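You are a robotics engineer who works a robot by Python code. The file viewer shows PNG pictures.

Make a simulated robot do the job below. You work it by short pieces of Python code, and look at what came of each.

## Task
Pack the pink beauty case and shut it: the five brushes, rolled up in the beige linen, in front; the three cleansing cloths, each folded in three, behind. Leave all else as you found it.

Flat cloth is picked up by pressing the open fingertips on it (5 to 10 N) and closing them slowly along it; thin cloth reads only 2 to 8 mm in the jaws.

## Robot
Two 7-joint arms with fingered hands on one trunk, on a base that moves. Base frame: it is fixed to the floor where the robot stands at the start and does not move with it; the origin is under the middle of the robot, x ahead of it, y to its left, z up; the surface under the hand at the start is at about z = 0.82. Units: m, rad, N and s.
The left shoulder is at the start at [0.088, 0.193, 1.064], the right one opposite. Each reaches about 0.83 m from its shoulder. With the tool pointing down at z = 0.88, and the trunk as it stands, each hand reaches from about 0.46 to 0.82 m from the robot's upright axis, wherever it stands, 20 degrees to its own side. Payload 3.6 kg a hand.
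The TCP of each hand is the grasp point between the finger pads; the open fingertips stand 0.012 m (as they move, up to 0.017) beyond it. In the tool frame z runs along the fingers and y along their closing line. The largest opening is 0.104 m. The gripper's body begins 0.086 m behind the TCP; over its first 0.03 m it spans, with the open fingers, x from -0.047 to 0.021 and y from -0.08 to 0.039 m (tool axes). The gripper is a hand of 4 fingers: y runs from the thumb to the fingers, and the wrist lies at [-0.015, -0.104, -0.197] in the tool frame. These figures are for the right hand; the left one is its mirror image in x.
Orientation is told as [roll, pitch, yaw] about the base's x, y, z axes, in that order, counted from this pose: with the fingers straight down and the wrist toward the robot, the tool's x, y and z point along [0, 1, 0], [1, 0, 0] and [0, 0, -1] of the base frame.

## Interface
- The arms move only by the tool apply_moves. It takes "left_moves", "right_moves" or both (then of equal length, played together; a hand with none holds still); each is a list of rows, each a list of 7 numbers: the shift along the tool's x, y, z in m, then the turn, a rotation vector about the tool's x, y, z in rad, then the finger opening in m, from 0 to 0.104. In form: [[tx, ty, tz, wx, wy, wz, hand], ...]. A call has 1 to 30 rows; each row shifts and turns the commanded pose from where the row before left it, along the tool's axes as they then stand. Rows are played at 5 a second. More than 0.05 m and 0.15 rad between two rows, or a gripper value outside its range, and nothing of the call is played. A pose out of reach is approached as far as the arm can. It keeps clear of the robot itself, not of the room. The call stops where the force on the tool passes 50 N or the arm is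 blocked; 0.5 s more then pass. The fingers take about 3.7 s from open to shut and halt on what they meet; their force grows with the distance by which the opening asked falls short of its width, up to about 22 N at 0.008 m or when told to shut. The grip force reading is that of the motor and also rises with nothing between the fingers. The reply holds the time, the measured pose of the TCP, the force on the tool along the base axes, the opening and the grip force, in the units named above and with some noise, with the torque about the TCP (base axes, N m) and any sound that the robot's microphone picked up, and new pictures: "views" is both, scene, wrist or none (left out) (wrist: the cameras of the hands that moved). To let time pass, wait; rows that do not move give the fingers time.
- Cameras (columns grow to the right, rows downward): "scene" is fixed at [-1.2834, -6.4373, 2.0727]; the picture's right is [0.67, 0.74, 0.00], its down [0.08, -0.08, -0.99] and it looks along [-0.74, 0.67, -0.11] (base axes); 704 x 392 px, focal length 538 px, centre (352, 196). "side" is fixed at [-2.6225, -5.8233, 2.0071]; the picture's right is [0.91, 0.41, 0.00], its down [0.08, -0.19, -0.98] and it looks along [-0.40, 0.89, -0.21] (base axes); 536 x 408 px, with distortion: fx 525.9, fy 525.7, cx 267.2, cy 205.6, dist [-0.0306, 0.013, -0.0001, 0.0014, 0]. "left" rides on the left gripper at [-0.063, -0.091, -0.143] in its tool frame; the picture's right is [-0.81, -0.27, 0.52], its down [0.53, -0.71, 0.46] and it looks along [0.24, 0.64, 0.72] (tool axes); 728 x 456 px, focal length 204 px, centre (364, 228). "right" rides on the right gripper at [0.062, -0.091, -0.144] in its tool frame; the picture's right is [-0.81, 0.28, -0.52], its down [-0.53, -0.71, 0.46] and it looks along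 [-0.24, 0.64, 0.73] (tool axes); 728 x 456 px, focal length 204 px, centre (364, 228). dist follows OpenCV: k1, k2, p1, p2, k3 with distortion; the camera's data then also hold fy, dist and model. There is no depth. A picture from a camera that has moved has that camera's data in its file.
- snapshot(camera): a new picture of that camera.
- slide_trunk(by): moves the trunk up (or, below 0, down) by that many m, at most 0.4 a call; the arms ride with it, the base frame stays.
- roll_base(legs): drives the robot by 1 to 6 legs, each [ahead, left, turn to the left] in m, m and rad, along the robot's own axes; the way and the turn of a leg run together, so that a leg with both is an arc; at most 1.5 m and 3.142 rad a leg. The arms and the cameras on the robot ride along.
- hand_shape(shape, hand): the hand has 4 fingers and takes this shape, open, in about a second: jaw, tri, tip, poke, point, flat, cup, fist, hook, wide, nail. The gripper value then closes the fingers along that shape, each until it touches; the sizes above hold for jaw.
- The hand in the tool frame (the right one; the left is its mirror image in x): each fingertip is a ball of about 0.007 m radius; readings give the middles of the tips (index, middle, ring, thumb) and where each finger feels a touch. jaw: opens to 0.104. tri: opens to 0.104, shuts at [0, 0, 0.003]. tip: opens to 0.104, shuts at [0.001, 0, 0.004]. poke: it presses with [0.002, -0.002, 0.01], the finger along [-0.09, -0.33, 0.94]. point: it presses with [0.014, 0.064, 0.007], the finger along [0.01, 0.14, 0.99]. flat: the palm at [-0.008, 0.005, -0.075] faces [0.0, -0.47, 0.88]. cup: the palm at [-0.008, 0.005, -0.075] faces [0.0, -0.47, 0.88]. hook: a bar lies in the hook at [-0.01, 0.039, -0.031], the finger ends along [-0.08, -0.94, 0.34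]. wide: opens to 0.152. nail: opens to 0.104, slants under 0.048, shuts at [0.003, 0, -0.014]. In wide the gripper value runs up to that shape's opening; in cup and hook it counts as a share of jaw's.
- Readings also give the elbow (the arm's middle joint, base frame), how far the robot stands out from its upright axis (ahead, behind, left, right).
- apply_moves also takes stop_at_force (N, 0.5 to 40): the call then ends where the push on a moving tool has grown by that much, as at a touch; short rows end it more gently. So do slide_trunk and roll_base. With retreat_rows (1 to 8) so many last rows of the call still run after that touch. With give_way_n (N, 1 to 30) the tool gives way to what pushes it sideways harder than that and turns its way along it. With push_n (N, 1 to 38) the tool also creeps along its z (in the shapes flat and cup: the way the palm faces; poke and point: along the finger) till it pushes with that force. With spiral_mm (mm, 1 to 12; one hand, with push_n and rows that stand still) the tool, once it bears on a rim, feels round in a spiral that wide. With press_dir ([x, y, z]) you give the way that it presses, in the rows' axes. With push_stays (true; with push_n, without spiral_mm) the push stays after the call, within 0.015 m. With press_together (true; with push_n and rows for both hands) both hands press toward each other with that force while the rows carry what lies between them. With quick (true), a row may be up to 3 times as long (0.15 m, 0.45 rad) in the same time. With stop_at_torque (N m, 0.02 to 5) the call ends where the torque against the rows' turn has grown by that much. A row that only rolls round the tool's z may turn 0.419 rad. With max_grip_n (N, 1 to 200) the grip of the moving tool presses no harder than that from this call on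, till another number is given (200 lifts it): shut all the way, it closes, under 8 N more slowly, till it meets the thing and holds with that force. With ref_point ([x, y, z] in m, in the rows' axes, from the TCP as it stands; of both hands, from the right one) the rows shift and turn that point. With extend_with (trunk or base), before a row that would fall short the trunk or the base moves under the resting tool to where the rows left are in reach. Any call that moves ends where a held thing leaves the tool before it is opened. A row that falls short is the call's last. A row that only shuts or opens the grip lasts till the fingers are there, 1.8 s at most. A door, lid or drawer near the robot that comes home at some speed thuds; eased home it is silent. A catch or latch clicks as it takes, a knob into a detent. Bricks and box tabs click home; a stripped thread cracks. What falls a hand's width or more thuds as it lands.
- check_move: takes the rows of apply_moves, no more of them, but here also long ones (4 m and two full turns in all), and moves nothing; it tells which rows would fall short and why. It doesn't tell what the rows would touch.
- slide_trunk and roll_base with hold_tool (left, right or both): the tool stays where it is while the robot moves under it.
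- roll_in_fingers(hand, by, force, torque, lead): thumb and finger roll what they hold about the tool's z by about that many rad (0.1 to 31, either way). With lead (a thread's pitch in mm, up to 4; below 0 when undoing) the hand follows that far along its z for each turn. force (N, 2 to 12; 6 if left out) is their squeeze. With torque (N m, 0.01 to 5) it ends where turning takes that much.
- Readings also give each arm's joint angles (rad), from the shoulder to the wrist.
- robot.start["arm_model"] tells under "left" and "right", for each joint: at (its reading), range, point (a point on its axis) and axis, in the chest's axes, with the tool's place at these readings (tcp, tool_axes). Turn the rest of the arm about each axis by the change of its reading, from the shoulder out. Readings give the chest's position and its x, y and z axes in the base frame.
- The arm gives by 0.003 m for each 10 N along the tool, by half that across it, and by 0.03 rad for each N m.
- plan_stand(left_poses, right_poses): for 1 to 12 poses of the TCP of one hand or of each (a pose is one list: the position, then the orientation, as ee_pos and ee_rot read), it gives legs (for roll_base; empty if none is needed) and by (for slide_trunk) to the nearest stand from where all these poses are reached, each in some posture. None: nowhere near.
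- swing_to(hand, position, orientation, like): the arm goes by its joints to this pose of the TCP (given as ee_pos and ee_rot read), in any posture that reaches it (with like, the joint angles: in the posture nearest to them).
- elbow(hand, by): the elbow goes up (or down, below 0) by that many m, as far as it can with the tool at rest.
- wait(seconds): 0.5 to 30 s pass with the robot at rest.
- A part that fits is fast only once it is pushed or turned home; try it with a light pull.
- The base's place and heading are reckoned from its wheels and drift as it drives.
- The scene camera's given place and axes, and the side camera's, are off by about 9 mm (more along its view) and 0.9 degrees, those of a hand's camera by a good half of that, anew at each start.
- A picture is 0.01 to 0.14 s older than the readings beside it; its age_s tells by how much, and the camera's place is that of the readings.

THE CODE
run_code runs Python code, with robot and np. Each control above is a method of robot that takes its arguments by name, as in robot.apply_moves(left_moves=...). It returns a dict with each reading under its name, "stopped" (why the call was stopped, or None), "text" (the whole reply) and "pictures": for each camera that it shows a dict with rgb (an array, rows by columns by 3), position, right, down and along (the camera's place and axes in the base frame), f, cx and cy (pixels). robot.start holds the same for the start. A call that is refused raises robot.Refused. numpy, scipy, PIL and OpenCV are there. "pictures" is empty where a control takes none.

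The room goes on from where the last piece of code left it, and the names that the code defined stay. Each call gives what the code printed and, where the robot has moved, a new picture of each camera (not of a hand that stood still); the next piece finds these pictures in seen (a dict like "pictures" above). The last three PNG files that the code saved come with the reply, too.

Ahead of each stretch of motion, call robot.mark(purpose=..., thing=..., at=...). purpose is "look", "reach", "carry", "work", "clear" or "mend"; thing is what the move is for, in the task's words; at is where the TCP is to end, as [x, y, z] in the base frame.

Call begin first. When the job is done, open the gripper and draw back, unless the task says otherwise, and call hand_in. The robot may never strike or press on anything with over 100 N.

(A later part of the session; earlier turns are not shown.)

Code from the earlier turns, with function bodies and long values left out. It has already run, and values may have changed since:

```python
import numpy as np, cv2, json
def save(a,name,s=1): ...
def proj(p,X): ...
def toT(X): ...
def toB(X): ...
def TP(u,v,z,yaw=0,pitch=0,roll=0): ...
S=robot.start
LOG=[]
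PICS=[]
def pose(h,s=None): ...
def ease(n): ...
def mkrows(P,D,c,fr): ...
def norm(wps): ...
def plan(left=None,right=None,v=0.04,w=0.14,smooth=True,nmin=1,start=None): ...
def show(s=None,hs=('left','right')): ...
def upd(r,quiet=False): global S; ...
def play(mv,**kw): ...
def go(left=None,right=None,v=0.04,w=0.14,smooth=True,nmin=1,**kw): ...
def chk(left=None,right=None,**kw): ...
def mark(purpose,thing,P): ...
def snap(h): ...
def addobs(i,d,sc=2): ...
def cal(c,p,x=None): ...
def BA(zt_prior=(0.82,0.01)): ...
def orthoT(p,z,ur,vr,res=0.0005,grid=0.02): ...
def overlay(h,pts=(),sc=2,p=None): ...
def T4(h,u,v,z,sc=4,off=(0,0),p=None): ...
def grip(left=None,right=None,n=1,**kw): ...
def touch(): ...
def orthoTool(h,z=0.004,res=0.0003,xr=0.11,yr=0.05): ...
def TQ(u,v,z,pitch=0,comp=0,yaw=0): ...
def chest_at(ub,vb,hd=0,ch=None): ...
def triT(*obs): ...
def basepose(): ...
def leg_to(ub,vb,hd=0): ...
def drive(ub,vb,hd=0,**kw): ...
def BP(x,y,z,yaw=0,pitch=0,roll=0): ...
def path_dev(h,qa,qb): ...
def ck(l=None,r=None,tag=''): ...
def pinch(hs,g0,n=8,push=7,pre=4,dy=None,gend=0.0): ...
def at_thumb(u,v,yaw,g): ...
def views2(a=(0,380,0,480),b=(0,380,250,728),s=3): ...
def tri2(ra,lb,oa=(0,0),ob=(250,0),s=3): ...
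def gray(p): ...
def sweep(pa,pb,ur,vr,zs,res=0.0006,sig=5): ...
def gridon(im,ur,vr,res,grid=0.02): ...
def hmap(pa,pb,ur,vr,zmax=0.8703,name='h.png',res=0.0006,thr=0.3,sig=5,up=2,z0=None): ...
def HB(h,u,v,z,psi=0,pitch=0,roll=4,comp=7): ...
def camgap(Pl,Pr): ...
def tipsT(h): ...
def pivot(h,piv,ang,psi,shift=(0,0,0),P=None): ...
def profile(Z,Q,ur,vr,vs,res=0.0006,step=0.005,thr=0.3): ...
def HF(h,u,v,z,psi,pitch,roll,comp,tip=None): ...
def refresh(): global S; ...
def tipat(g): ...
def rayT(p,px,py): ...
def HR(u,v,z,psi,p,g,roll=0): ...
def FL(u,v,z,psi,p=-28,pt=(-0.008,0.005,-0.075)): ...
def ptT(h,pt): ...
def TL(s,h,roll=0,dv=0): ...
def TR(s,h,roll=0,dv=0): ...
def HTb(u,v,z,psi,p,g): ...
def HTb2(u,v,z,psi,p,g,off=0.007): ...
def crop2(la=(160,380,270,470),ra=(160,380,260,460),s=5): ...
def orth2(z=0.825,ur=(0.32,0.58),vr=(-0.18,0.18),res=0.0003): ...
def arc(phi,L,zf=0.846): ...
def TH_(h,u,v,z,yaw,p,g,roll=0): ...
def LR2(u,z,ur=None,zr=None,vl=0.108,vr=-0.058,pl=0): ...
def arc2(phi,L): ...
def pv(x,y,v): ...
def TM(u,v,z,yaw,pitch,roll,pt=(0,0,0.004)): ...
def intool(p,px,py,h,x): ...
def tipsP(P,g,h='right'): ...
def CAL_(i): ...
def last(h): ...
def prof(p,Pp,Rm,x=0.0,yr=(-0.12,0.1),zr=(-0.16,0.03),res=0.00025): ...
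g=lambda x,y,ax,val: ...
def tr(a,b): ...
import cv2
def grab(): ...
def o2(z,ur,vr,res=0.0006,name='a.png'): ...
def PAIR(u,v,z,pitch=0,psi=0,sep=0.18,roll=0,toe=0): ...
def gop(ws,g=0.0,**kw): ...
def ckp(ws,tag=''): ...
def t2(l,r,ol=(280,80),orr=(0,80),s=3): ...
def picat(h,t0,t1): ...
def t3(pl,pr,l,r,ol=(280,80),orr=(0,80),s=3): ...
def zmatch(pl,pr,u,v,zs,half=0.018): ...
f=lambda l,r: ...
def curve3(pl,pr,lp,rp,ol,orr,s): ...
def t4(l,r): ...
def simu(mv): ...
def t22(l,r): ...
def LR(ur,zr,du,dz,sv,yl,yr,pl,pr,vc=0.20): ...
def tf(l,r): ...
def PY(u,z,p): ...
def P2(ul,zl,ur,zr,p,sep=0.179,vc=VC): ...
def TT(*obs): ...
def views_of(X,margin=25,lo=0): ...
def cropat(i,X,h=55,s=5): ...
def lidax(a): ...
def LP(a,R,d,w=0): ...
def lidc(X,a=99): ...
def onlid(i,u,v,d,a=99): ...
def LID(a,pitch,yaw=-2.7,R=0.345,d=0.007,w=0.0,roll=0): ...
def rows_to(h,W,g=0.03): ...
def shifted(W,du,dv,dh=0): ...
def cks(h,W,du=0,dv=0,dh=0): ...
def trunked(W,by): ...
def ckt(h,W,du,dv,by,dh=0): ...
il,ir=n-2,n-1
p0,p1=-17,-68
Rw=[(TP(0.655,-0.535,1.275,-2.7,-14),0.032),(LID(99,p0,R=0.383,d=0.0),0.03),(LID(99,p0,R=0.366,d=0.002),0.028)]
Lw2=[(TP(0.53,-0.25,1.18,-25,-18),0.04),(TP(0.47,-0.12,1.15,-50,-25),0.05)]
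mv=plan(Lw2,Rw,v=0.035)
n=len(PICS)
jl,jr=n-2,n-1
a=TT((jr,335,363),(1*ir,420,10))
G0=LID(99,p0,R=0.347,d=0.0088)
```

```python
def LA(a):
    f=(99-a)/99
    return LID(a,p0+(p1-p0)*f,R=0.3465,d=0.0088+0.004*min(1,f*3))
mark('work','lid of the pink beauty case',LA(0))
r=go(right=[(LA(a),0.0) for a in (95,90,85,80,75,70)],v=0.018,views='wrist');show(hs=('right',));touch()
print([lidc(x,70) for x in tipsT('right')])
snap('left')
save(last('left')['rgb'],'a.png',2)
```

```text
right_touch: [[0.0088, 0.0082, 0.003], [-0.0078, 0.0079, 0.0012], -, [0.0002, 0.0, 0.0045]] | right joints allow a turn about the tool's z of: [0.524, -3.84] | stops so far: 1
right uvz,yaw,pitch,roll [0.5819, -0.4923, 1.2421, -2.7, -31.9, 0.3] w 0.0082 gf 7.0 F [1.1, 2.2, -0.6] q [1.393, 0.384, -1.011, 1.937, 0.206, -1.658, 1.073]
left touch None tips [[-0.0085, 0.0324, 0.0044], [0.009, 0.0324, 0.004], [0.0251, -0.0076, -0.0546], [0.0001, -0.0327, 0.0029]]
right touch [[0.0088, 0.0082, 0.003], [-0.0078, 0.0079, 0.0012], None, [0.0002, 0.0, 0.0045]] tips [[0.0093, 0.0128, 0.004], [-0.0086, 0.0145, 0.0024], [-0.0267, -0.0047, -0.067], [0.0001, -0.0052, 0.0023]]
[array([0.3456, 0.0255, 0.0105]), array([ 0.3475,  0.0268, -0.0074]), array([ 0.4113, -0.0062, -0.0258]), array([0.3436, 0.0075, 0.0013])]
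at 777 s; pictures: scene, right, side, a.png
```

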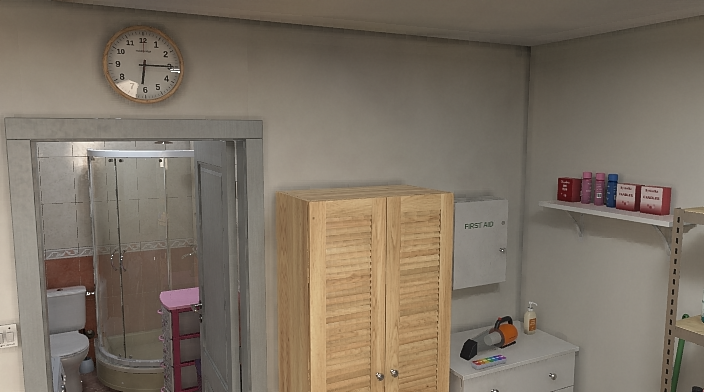

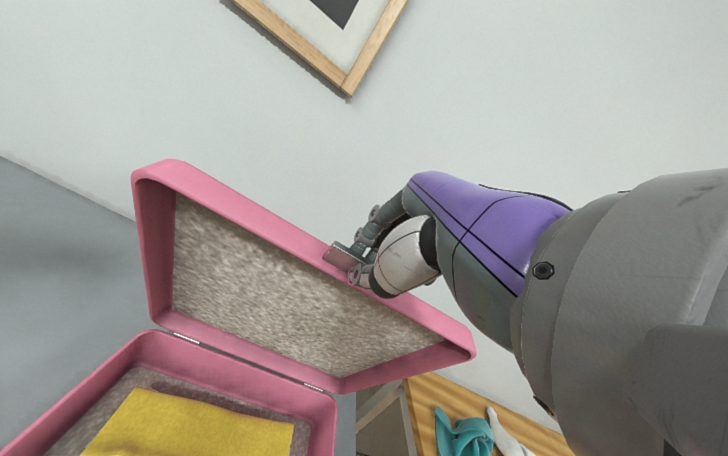

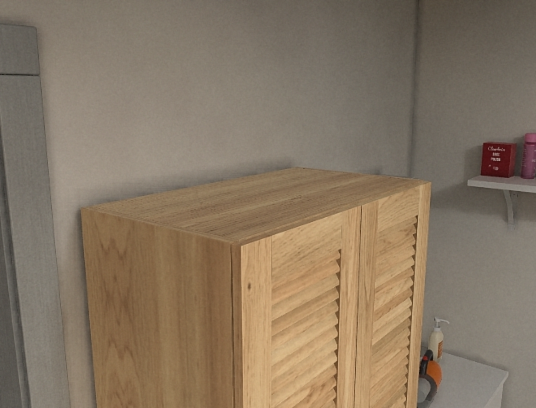

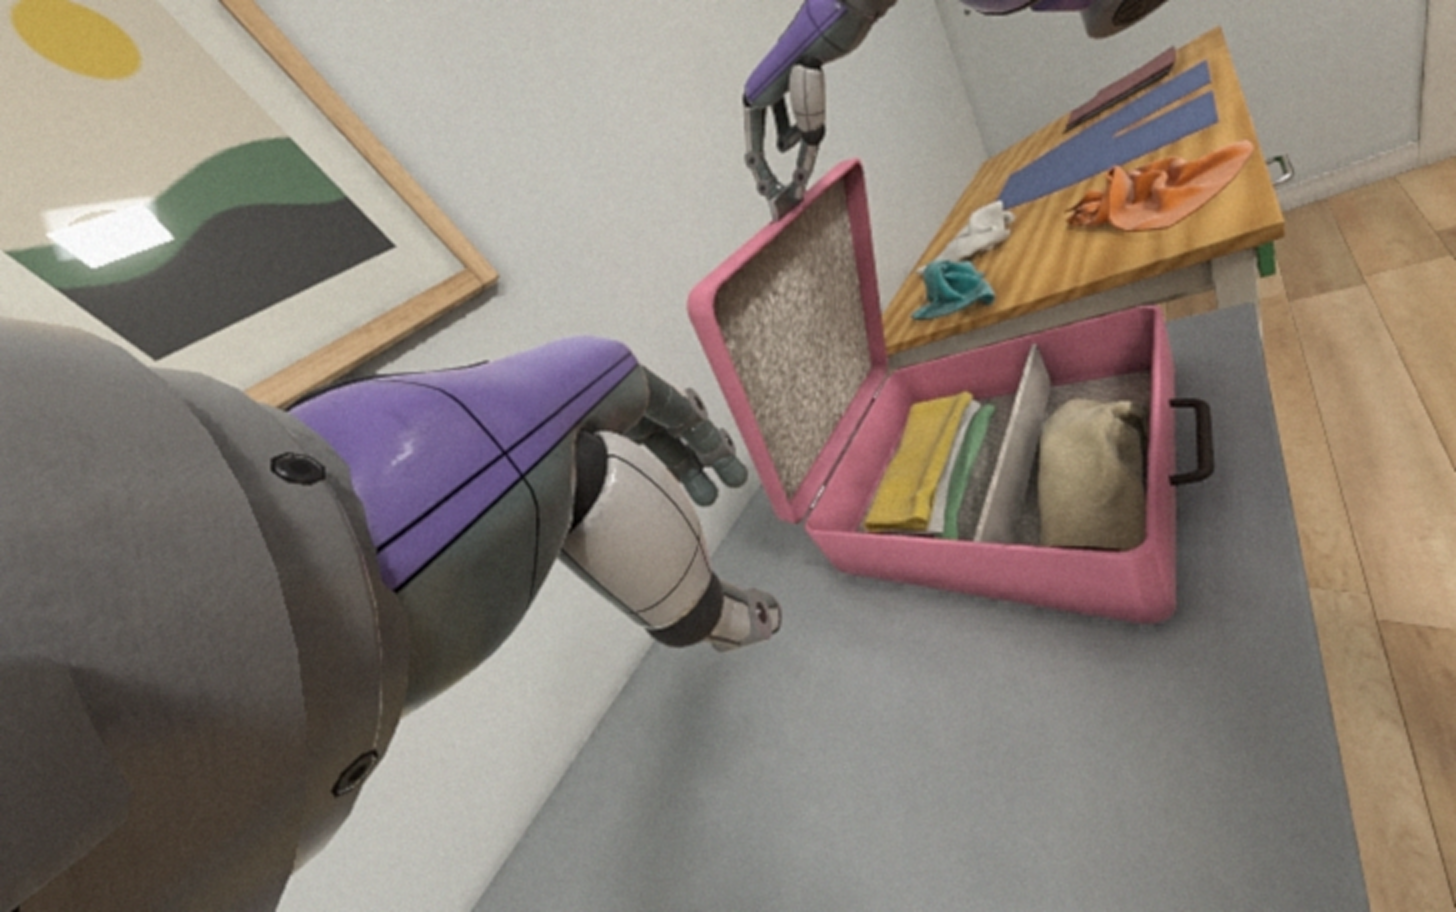

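```python
def LA(a):
    f=(99-a)/99
    return LID(a,p0+(p1-p0)*f,R=0.346,d=0.0128,w=0.001*min(1,(70-a)/20))
mv=plan(None,[(LA(a),0.0) for a in (65,60,55,50,45,40,35,30,25,20,15,10,6)],v=0.022)
t=robot.check_move(**mv)['text'].split('\n')[0];print(len(mv['right_moves']),t)
if t.startswith('every'):
    r=play(mv,views='wrist');show(hs=('right',));touch()
    print([lidc(x,6) for x in tipsT('right')])
    snap('left')
    save(last('left')['rgb'],'a.png',2);save(last('right')['rgb'],'b.png',2)
```

```text
20 every row is in reach
   right_touch: [[0.0072, 0.0069, 0.0052], [-0.0087, 0.0076, 0.0055], -, [0.0002, -0.0035, 0.0003]] | right joints allow a turn about the tool's z of: [1.222, -4.538] | stops so far: 1
right uvz,yaw,pitch,roll [0.3453, -0.4808, 0.9614, -2.3, -64.9, -0.2] w 0.0086 gf 6.6 F [0.2, 4.1, 0.3] q [0.497, 0.454, -1.684, 1.876, -1.47, -1.705, 1.719]
left touch None tips [[-0.0085, 0.0324, 0.0044], [0.009, 0.0324, 0.004], [0.0251, -0.0076, -0.0546], [0.0001, -0.0327, 0.0029]]
right touch [[0.0072, 0.0069, 0.0052], [-0.0087, 0.0076, 0.0055], None, [0.0002, -0.0035, 0.0003]] tips [[0.0096, 0.0123, 0.0033], [-0.0091, 0.0124, 0.0032], [-0.0267, -0.0047, -0.067], [0.0004, -0.008, 0.003]]
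[array([0.3403, 0.0237, 0.0112]), array([ 0.3404,  0.0239, -0.0075]), array([ 0.4122,  0.0307, -0.0254]), array([0.3473, 0.0046, 0.002 ])]
at 782 s; pictures: scene, right, side, a.png, b.png
```

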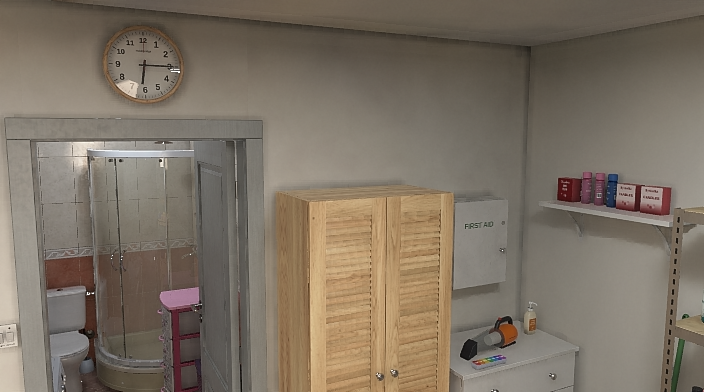

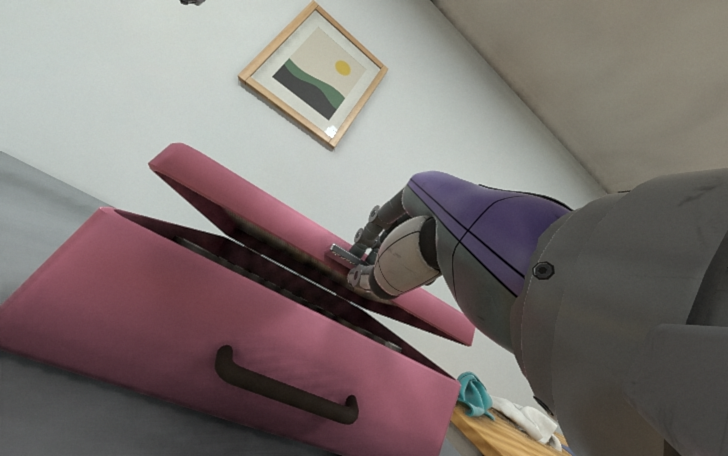

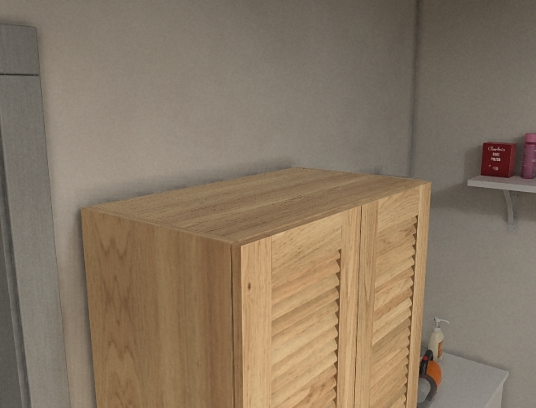

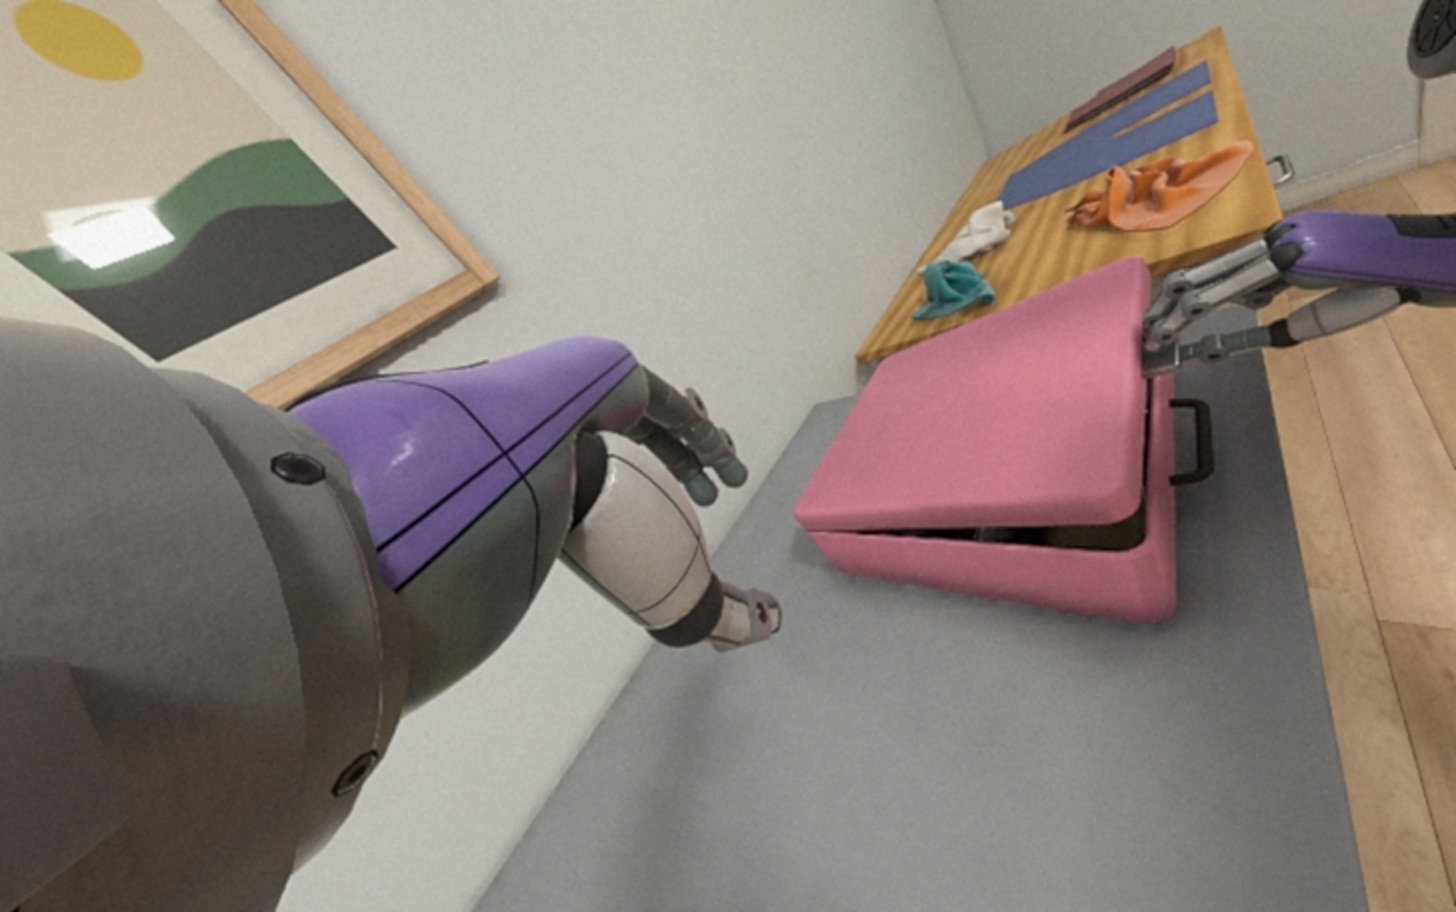

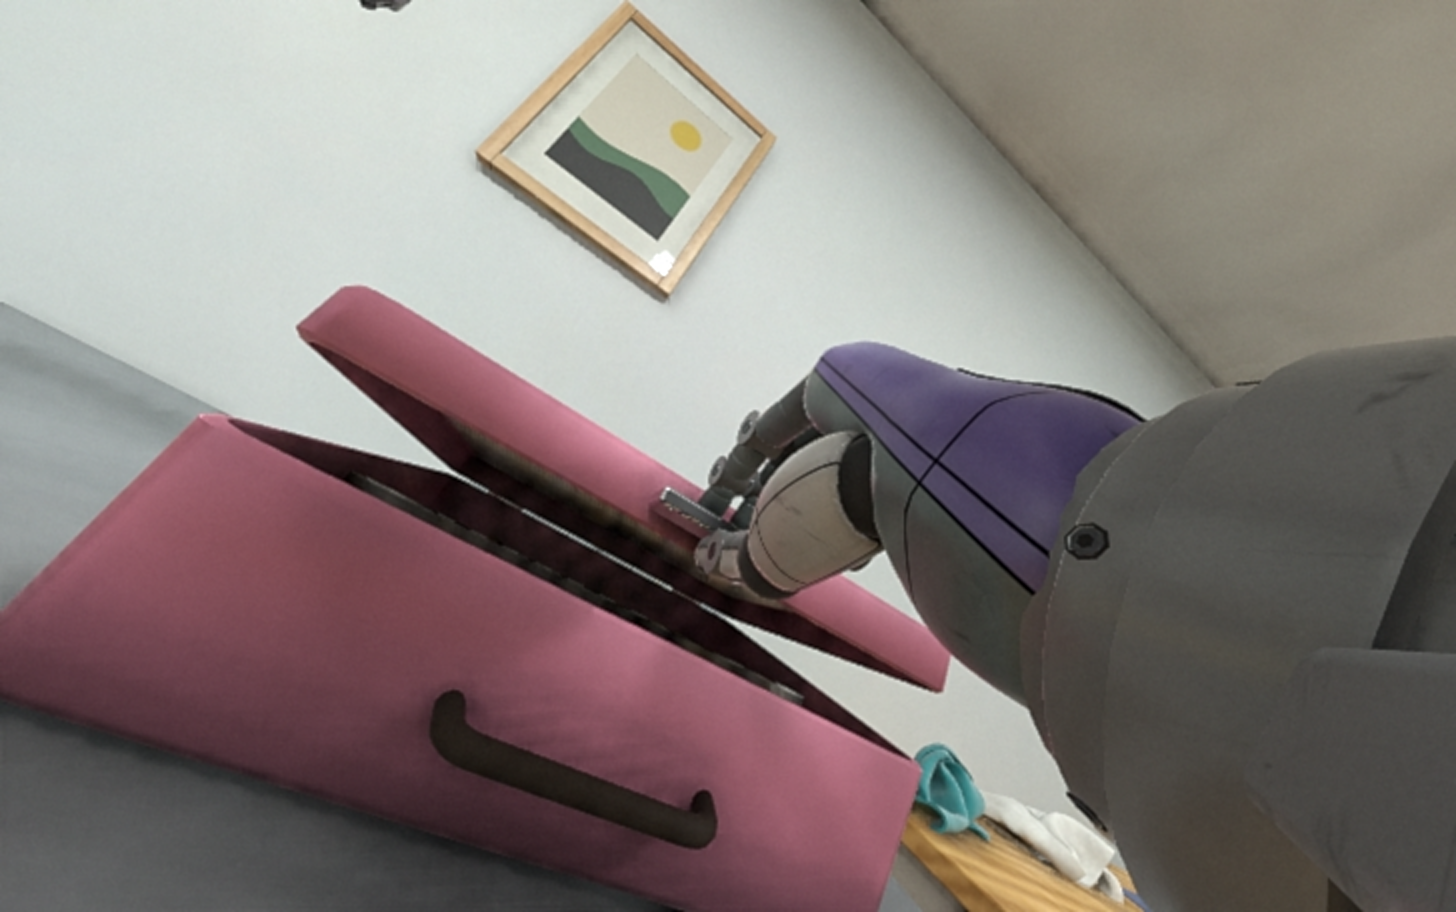

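```python
def LA(a):
    return LID(a,-65-3*min(1,(6-a)/6),R=0.346,d=0.0128,w=0.003)
r=go(right=[(LA(a),0.0) for a in (4,2,0,-1.8)],v=0.005,stop_at_force=7,views='wrist');show(hs=('right',));touch()
print(r['text'][:200]);print([l for l in r['text'].split('\n') if 'sound' in l or 'click' in l or 'thud' in l])
print([lidc(x,0) for x in tipsT('right')])
snap('left')
save(last('left')['rgb'],'a.png',2);save(last('right')['rgb'],'b.png',2)
```

```text
STOPPED: stopped in row 12 (right hand): the force on the tool changed by as much as was asked; the commanded pose now lies on the row's line, as far along as the tool got
   right_touch: [[0.0079, 0.0084, 0.0067], [-0.0087, 0.0079, 0.005], -, [-0.0008, -0.0032, -0.001]] | right joints allow a turn about the tool's z of: [1.047, -4.538] | heard: click | stops so far: 1 | stopped in row 12 (right hand): the force on the tool changed by as much as was asked; the commanded pose now lies on the row's line, as far along as the tool got
right uvz,yaw,pitch,roll [0.3424, -0.4796, 0.921, -3.5, -68.3, 0.5] w 0.0086 gf 6.5 F [-0.6, 1.9, 2.1] q [0.456, 0.389, -1.688, 1.648, -1.536, -1.73, 1.878]
left touch None tips [[-0.0085, 0.0324, 0.0044], [0.009, 0.0324, 0.004], [0.0251, -0.0076, -0.0546], [0.0001, -0.0327, 0.0029]]
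right touch [[0.0079, 0.0084, 0.0067], [-0.0087, 0.0079, 0.005], None, [-0.0008, -0.0032, -0.001]] tips [[0.0082, 0.0127, 0.0033], [-0.0091, 0.0124, 0.0032], [-0.0267, -0.0047, -0.067], [-0.001, -0.0067, 0.0032]]
time_s: 784.4
left_ee_pos: [0.4211, -0.2378, 1.1529]
left_ee_rot: [0.002, -0.433, -1.136]
left_wrist_force: [-0.7, 0.6, 0.8]
left_moment: [0.03, -0.03, 0.06]
left_gripper_width: 0.0488
left_grasp_forc
['heard: click']
[array([0.3394, 0.0196, 0.0107]), array([ 0.3397,  0.0193, -0.0066]), array([ 0.4113,  0.0293, -0.0238]), array([0.3467, 0.0016, 0.0016])]
at 784 s; pictures: scene, right, side, a.png, b.png
```

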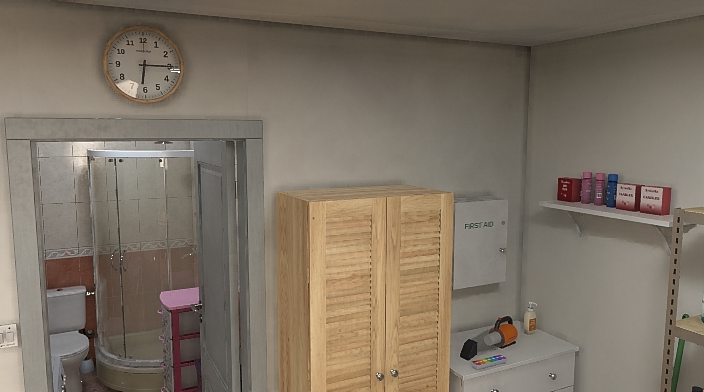

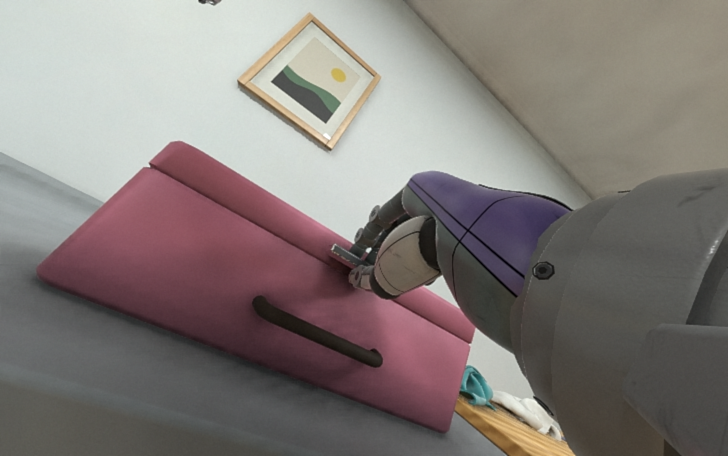

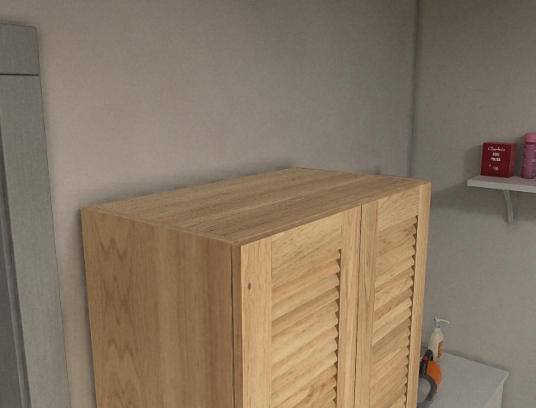

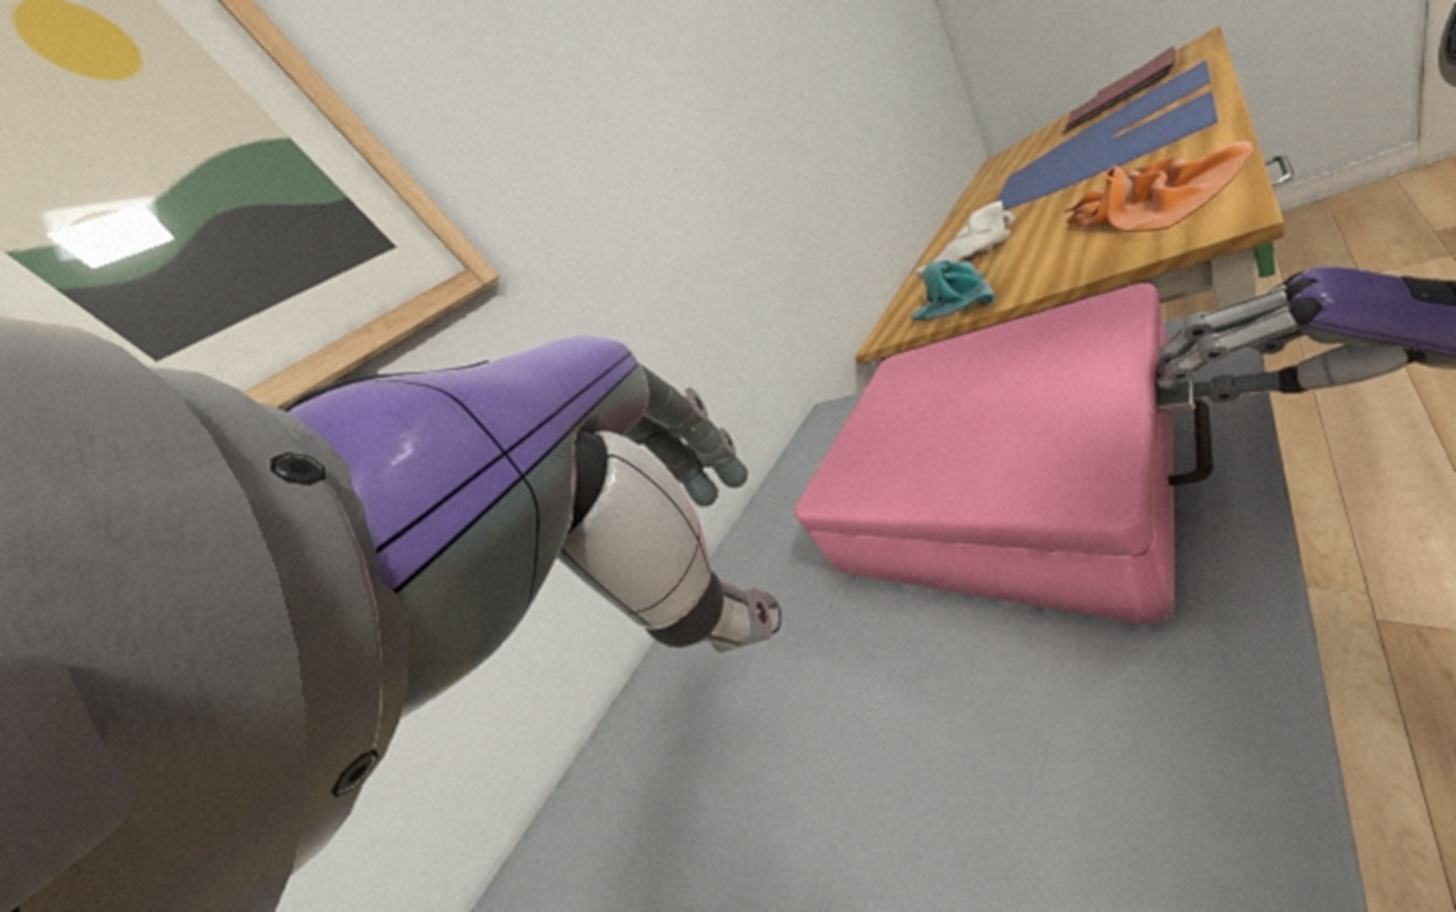

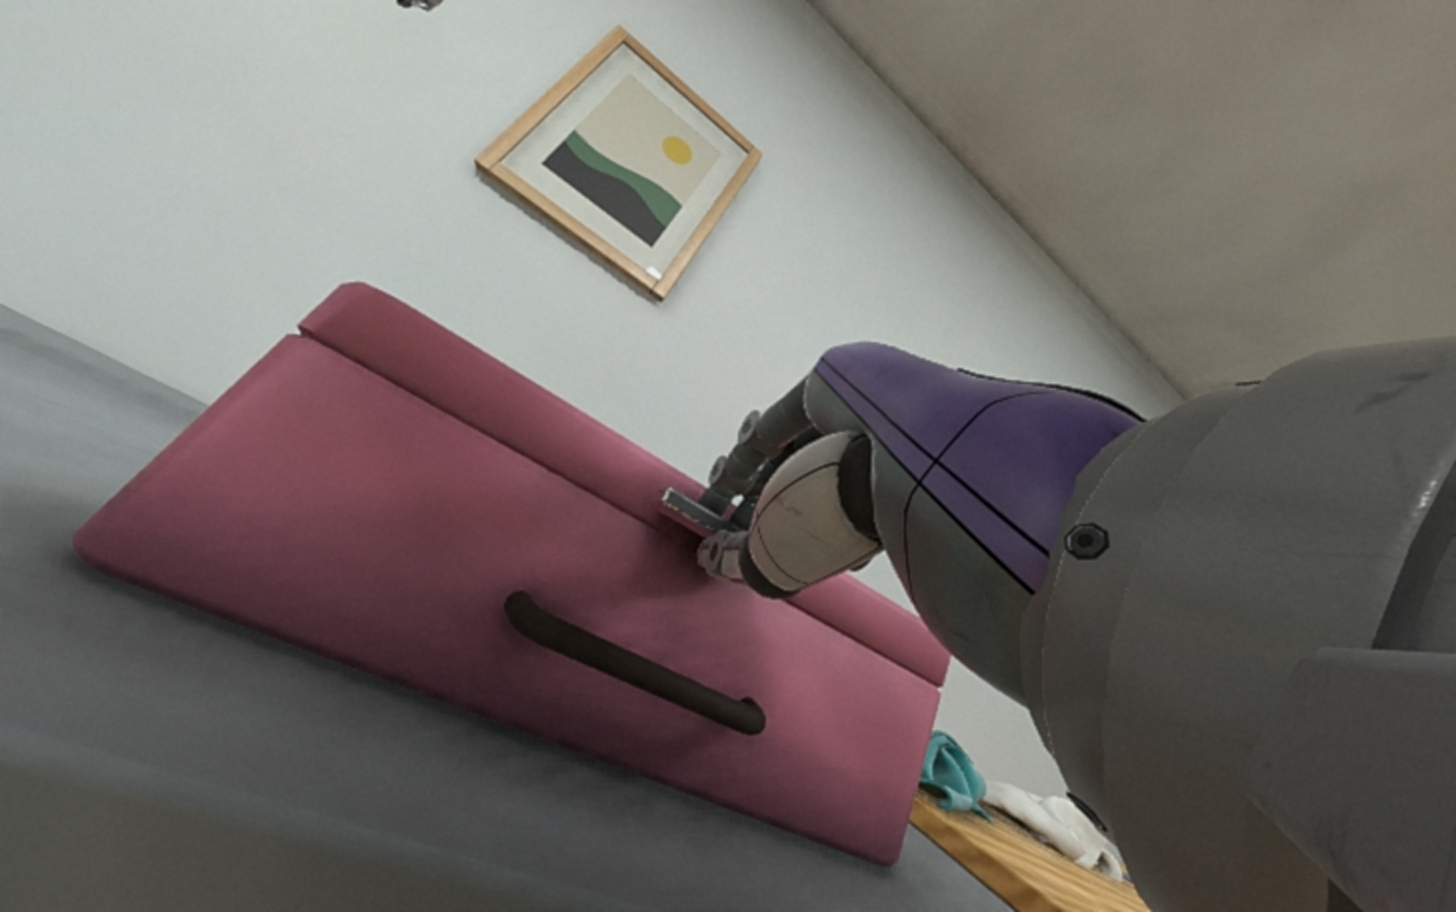

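```python
Pn=toT(pose('right')[0])
R1=TP(Pn[0]-0.002,Pn[1],Pn[2]+0.001,-3,-68)
Rw=[(TP(0.312,-0.481,0.924,-3,-67),0.03),(TP(0.300,-0.505,0.975,-2,-55),0.055),(TP(0.335,-0.60,1.10,0,-35),0.10)]
Lw3=[(TP(0.40,-0.13,1.14,-40,-28),0.10)]
ck(l=[w[0] for w in Lw3],r=[R1]+[w[0] for w in Rw])
```

```text
| right hand would fall short: row 3, 4, 5, 6, 7, 8, 9 (row 3: the arm would meet the robot's body; short by 0.031 m and 0.105 rad; the last pose is in reach with the trunk moved by -0.45 m; with extend_with the robot looks for a place from which the rows are in reach)
at 784 s; pictures: scene, side
```

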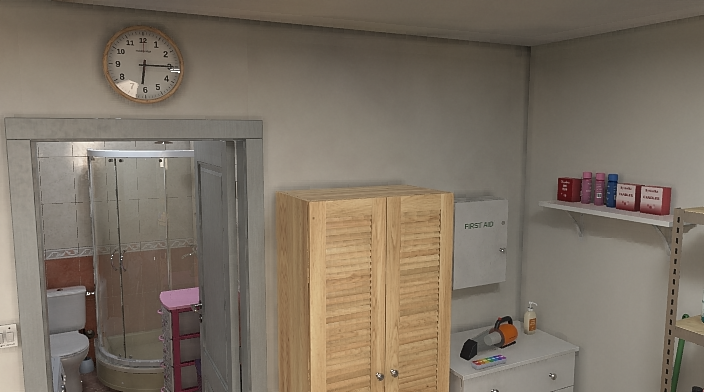

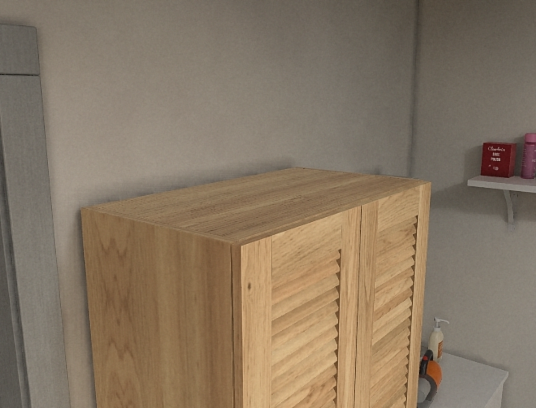

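```python
B=np.array([toT([L['robot x, y, heading'][0],L['robot x, y, heading'][1],0])[:2] for L in LOG if 'robot x, y, heading' in L])
print(np.unique(B.round(2),axis=0))
for X in ([-0.40,-0.47,0.0],[-0.30,-0.47,0.0],[-0.40,-0.2,0.0],[-0.40,-0.7,0]):
    V=views_of(X,20);print(X,[(v_[0],v_[2]) for v_ in V][-12:])
```

```text
[[-0.11  0.01]
 [-0.06  0.28]
 [-0.04  0.01]
 [-0.    0.  ]
 [-0.    0.48]
 [ 0.02 -0.48]
 [ 0.03 -0.49]
 [ 0.03 -0.46]
 [ 0.08  0.01]
 [ 0.08  0.32]
 [ 0.13  0.46]]
[-0.4, -0.47, 0.0] [(119, [622.0, 118.0]), (142, [519.0, 149.0]), (145, [526.0, 146.0]), (147, [530.0, 146.0]), (149, [534.0, 151.0]), (151, [543.0, 153.0]), (153, [541.0, 159.0]), (155, [513.0, 154.0]), (157, [509.0, 150.0]), (181, [654.0, 206.0]), (182, [679.0, 213.0]), (204, [659.0, 217.0])]
[-0.3, -0.47, 0.0] [(165, [698.0, 175.0]), (166, [374.0, 433.0]), (167, [699.0, 175.0]), (169, [698.0, 175.0]), (171, [698.0, 175.0]), (173, [698.0, 175.0]), (175, [698.0, 175.0]), (177, [698.0, 175.0]), (179, [698.0, 175.0]), (181, [628.0, 220.0]), (182, [651.0, 227.0]), (204, [631.0, 230.0])]
[-0.4, -0.2, 0.0] [(57, [332.0, 348.0]), (59, [332.0, 348.0]), (60, [331.0, 349.0]), (117, [706.0, 139.0]), (142, [574.0, 169.0]), (145, [587.0, 166.0]), (147, [592.0, 167.0]), (149, [595.0, 172.0]), (151, [606.0, 174.0]), (153, [601.0, 181.0]), (155, [571.0, 174.0]), (157, [565.0, 170.0])]
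[-0.4, -0.7, 0] [(163, [698.0, 126.0]), (165, [698.0, 126.0]), (167, [698.0, 126.0]), (169, [698.0, 126.0]), (171, [698.0, 126.0]), (173, [698.0, 126.0]), (175, [698.0, 126.0]), (177, [698.0, 126.0]), (179, [698.0, 126.0]), (181, [593.0, 193.0]), (182, [610.0, 197.0]), (204, [599.0, 199.0])]
at 784 s; pictures: none, as the robot has not moved
```

```python
ims=[]
for i in (182,153):
    p=CAL_(i);im=np.ascontiguousarray(p['rgb'].copy())
    q=proj(p,toB(np.array([[-0.25,-0.17,0],[-0.45,-0.17,0],[-0.45,-0.77,0],[-0.25,-0.77,0]]).T).T if False else np.array([toB(x) for x in ([-0.25,-0.17,0],[-0.45,-0.17,0],[-0.45,-0.77,0],[-0.25,-0.77,0])]))
    cv2.polylines(im,[q.round().astype(np.int32)],True,(255,0,0),1);ims.append(im)
save(np.vstack(ims),'a.png',1.5)
```

```text
at 784 s; pictures: a.png
```

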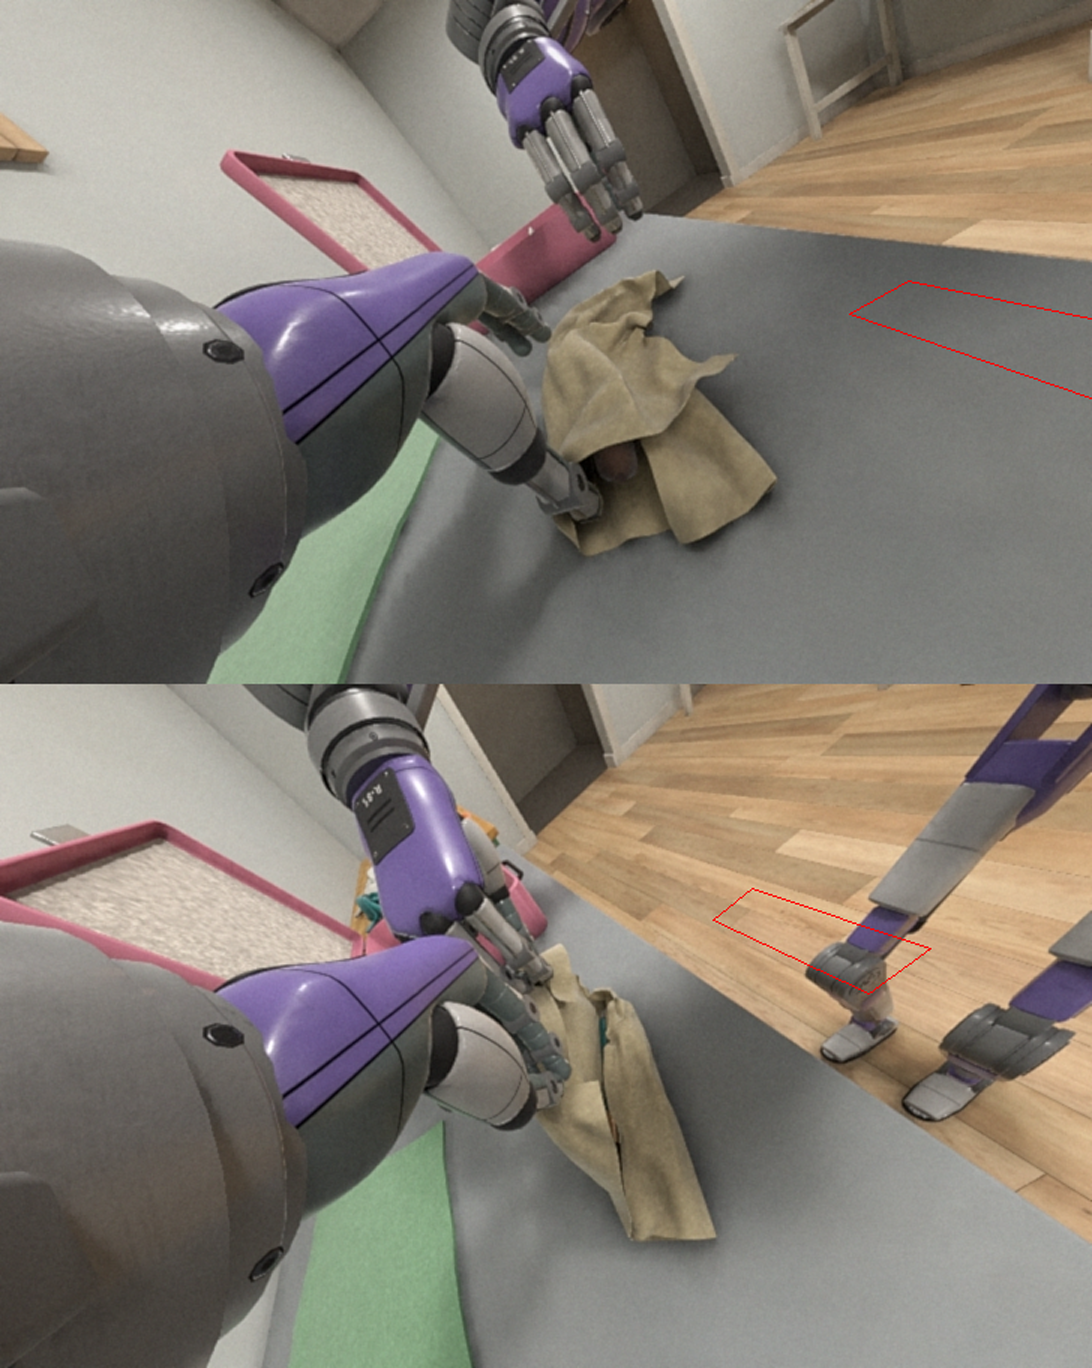

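```python
R1=TP(Pn[0]-0.008,Pn[1],Pn[2]+0.002,-3,-68)
mv=plan(None,[(R1,0.028)],v=0.004,nmin=4)
t=robot.check_move(**mv)['text'].split('\n')[0];print(t)
if t.startswith('every'):
    mark('clear','pink beauty case',TP(Pn[0]-0.21,Pn[1],Pn[2]))
    r=play(mv,max_grip_n=200);show(hs=('right',));touch()
    if not any(S.get('right_touch') or []):
        r=upd(robot.roll_base(legs=[[-0.2,0,0]]));print(basepose())
        r=grip(left=0.1,right=0.1,n=1,views='wrist');show();touch()
        print([l for L in LOG[-3:] for l in L['text'].split('\n') if 'heard' in l])
    snap('left');snap('right')
    save(last('left')['rgb'],'a.png',2);save(last('right')['rgb'],'b.png',2)
```

```text
every row is in reach
   right joints allow a turn about the tool's z of: [0.698, -4.538] | stops so far: 1
right uvz,yaw,pitch,roll [0.3374, -0.4804, 0.9218, -2.4, -68.0, -0.7] w 0.0269 gf 0.1 F [-0.0, 0.1, 0.7] q [0.447, 0.394, -1.691, 1.662, -1.543, -1.735, 1.859]
left touch None tips [[-0.0085, 0.0324, 0.0044], [0.009, 0.0324, 0.004], [0.0251, -0.0076, -0.0546], [0.0001, -0.0327, 0.0029]]
right touch None tips [[0.0093, 0.0206, 0.0038], [-0.0078, 0.0213, 0.0036], [-0.025, -0.007, -0.0566], [0.0006, -0.0216, 0.0037]]
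   stops so far: 1
(np.float64(-0.17779435611226713), np.float64(-0.46196672708607955), np.float64(0.31768888562475933))
   left joints allow a turn about the tool's z of: [2.443, -4.014] | right joints allow a turn about the tool's z of: [0.698, -4.538] | stops so far: 1
left uvz,yaw,pitch,roll [0.2671, -0.1204, 1.1529, -50.0, -24.7, 0.1] w 0.0959 gf 0.1 F [-0.9, 0.3, 0.3] q [0.412, 1.302, -0.056, 1.679, 2.112, -1.023, -0.897]
right uvz,yaw,pitch,roll [0.1351, -0.4808, 0.922, -2.4, -67.9, -0.7] w 0.0979 gf 0.0 F [0.4, 0.2, 0.5] q [0.447, 0.396, -1.691, 1.665, -1.541, -1.733, 1.857]
left touch None tips [[-0.0085, 0.0555, 0.0039], [0.0097, 0.0571, 0.0039], [0.0251, -0.0076, -0.0546], [0.0006, -0.0574, 0.0018]]
right touch None tips [[0.0085, 0.0528, 0.0053], [-0.0092, 0.0568, 0.0043], [-0.025, -0.007, -0.0566], [-0.0001, -0.0581, 0.0025]]
[]
at 790 s; pictures: scene, right, left, side, a.png, b.png
```

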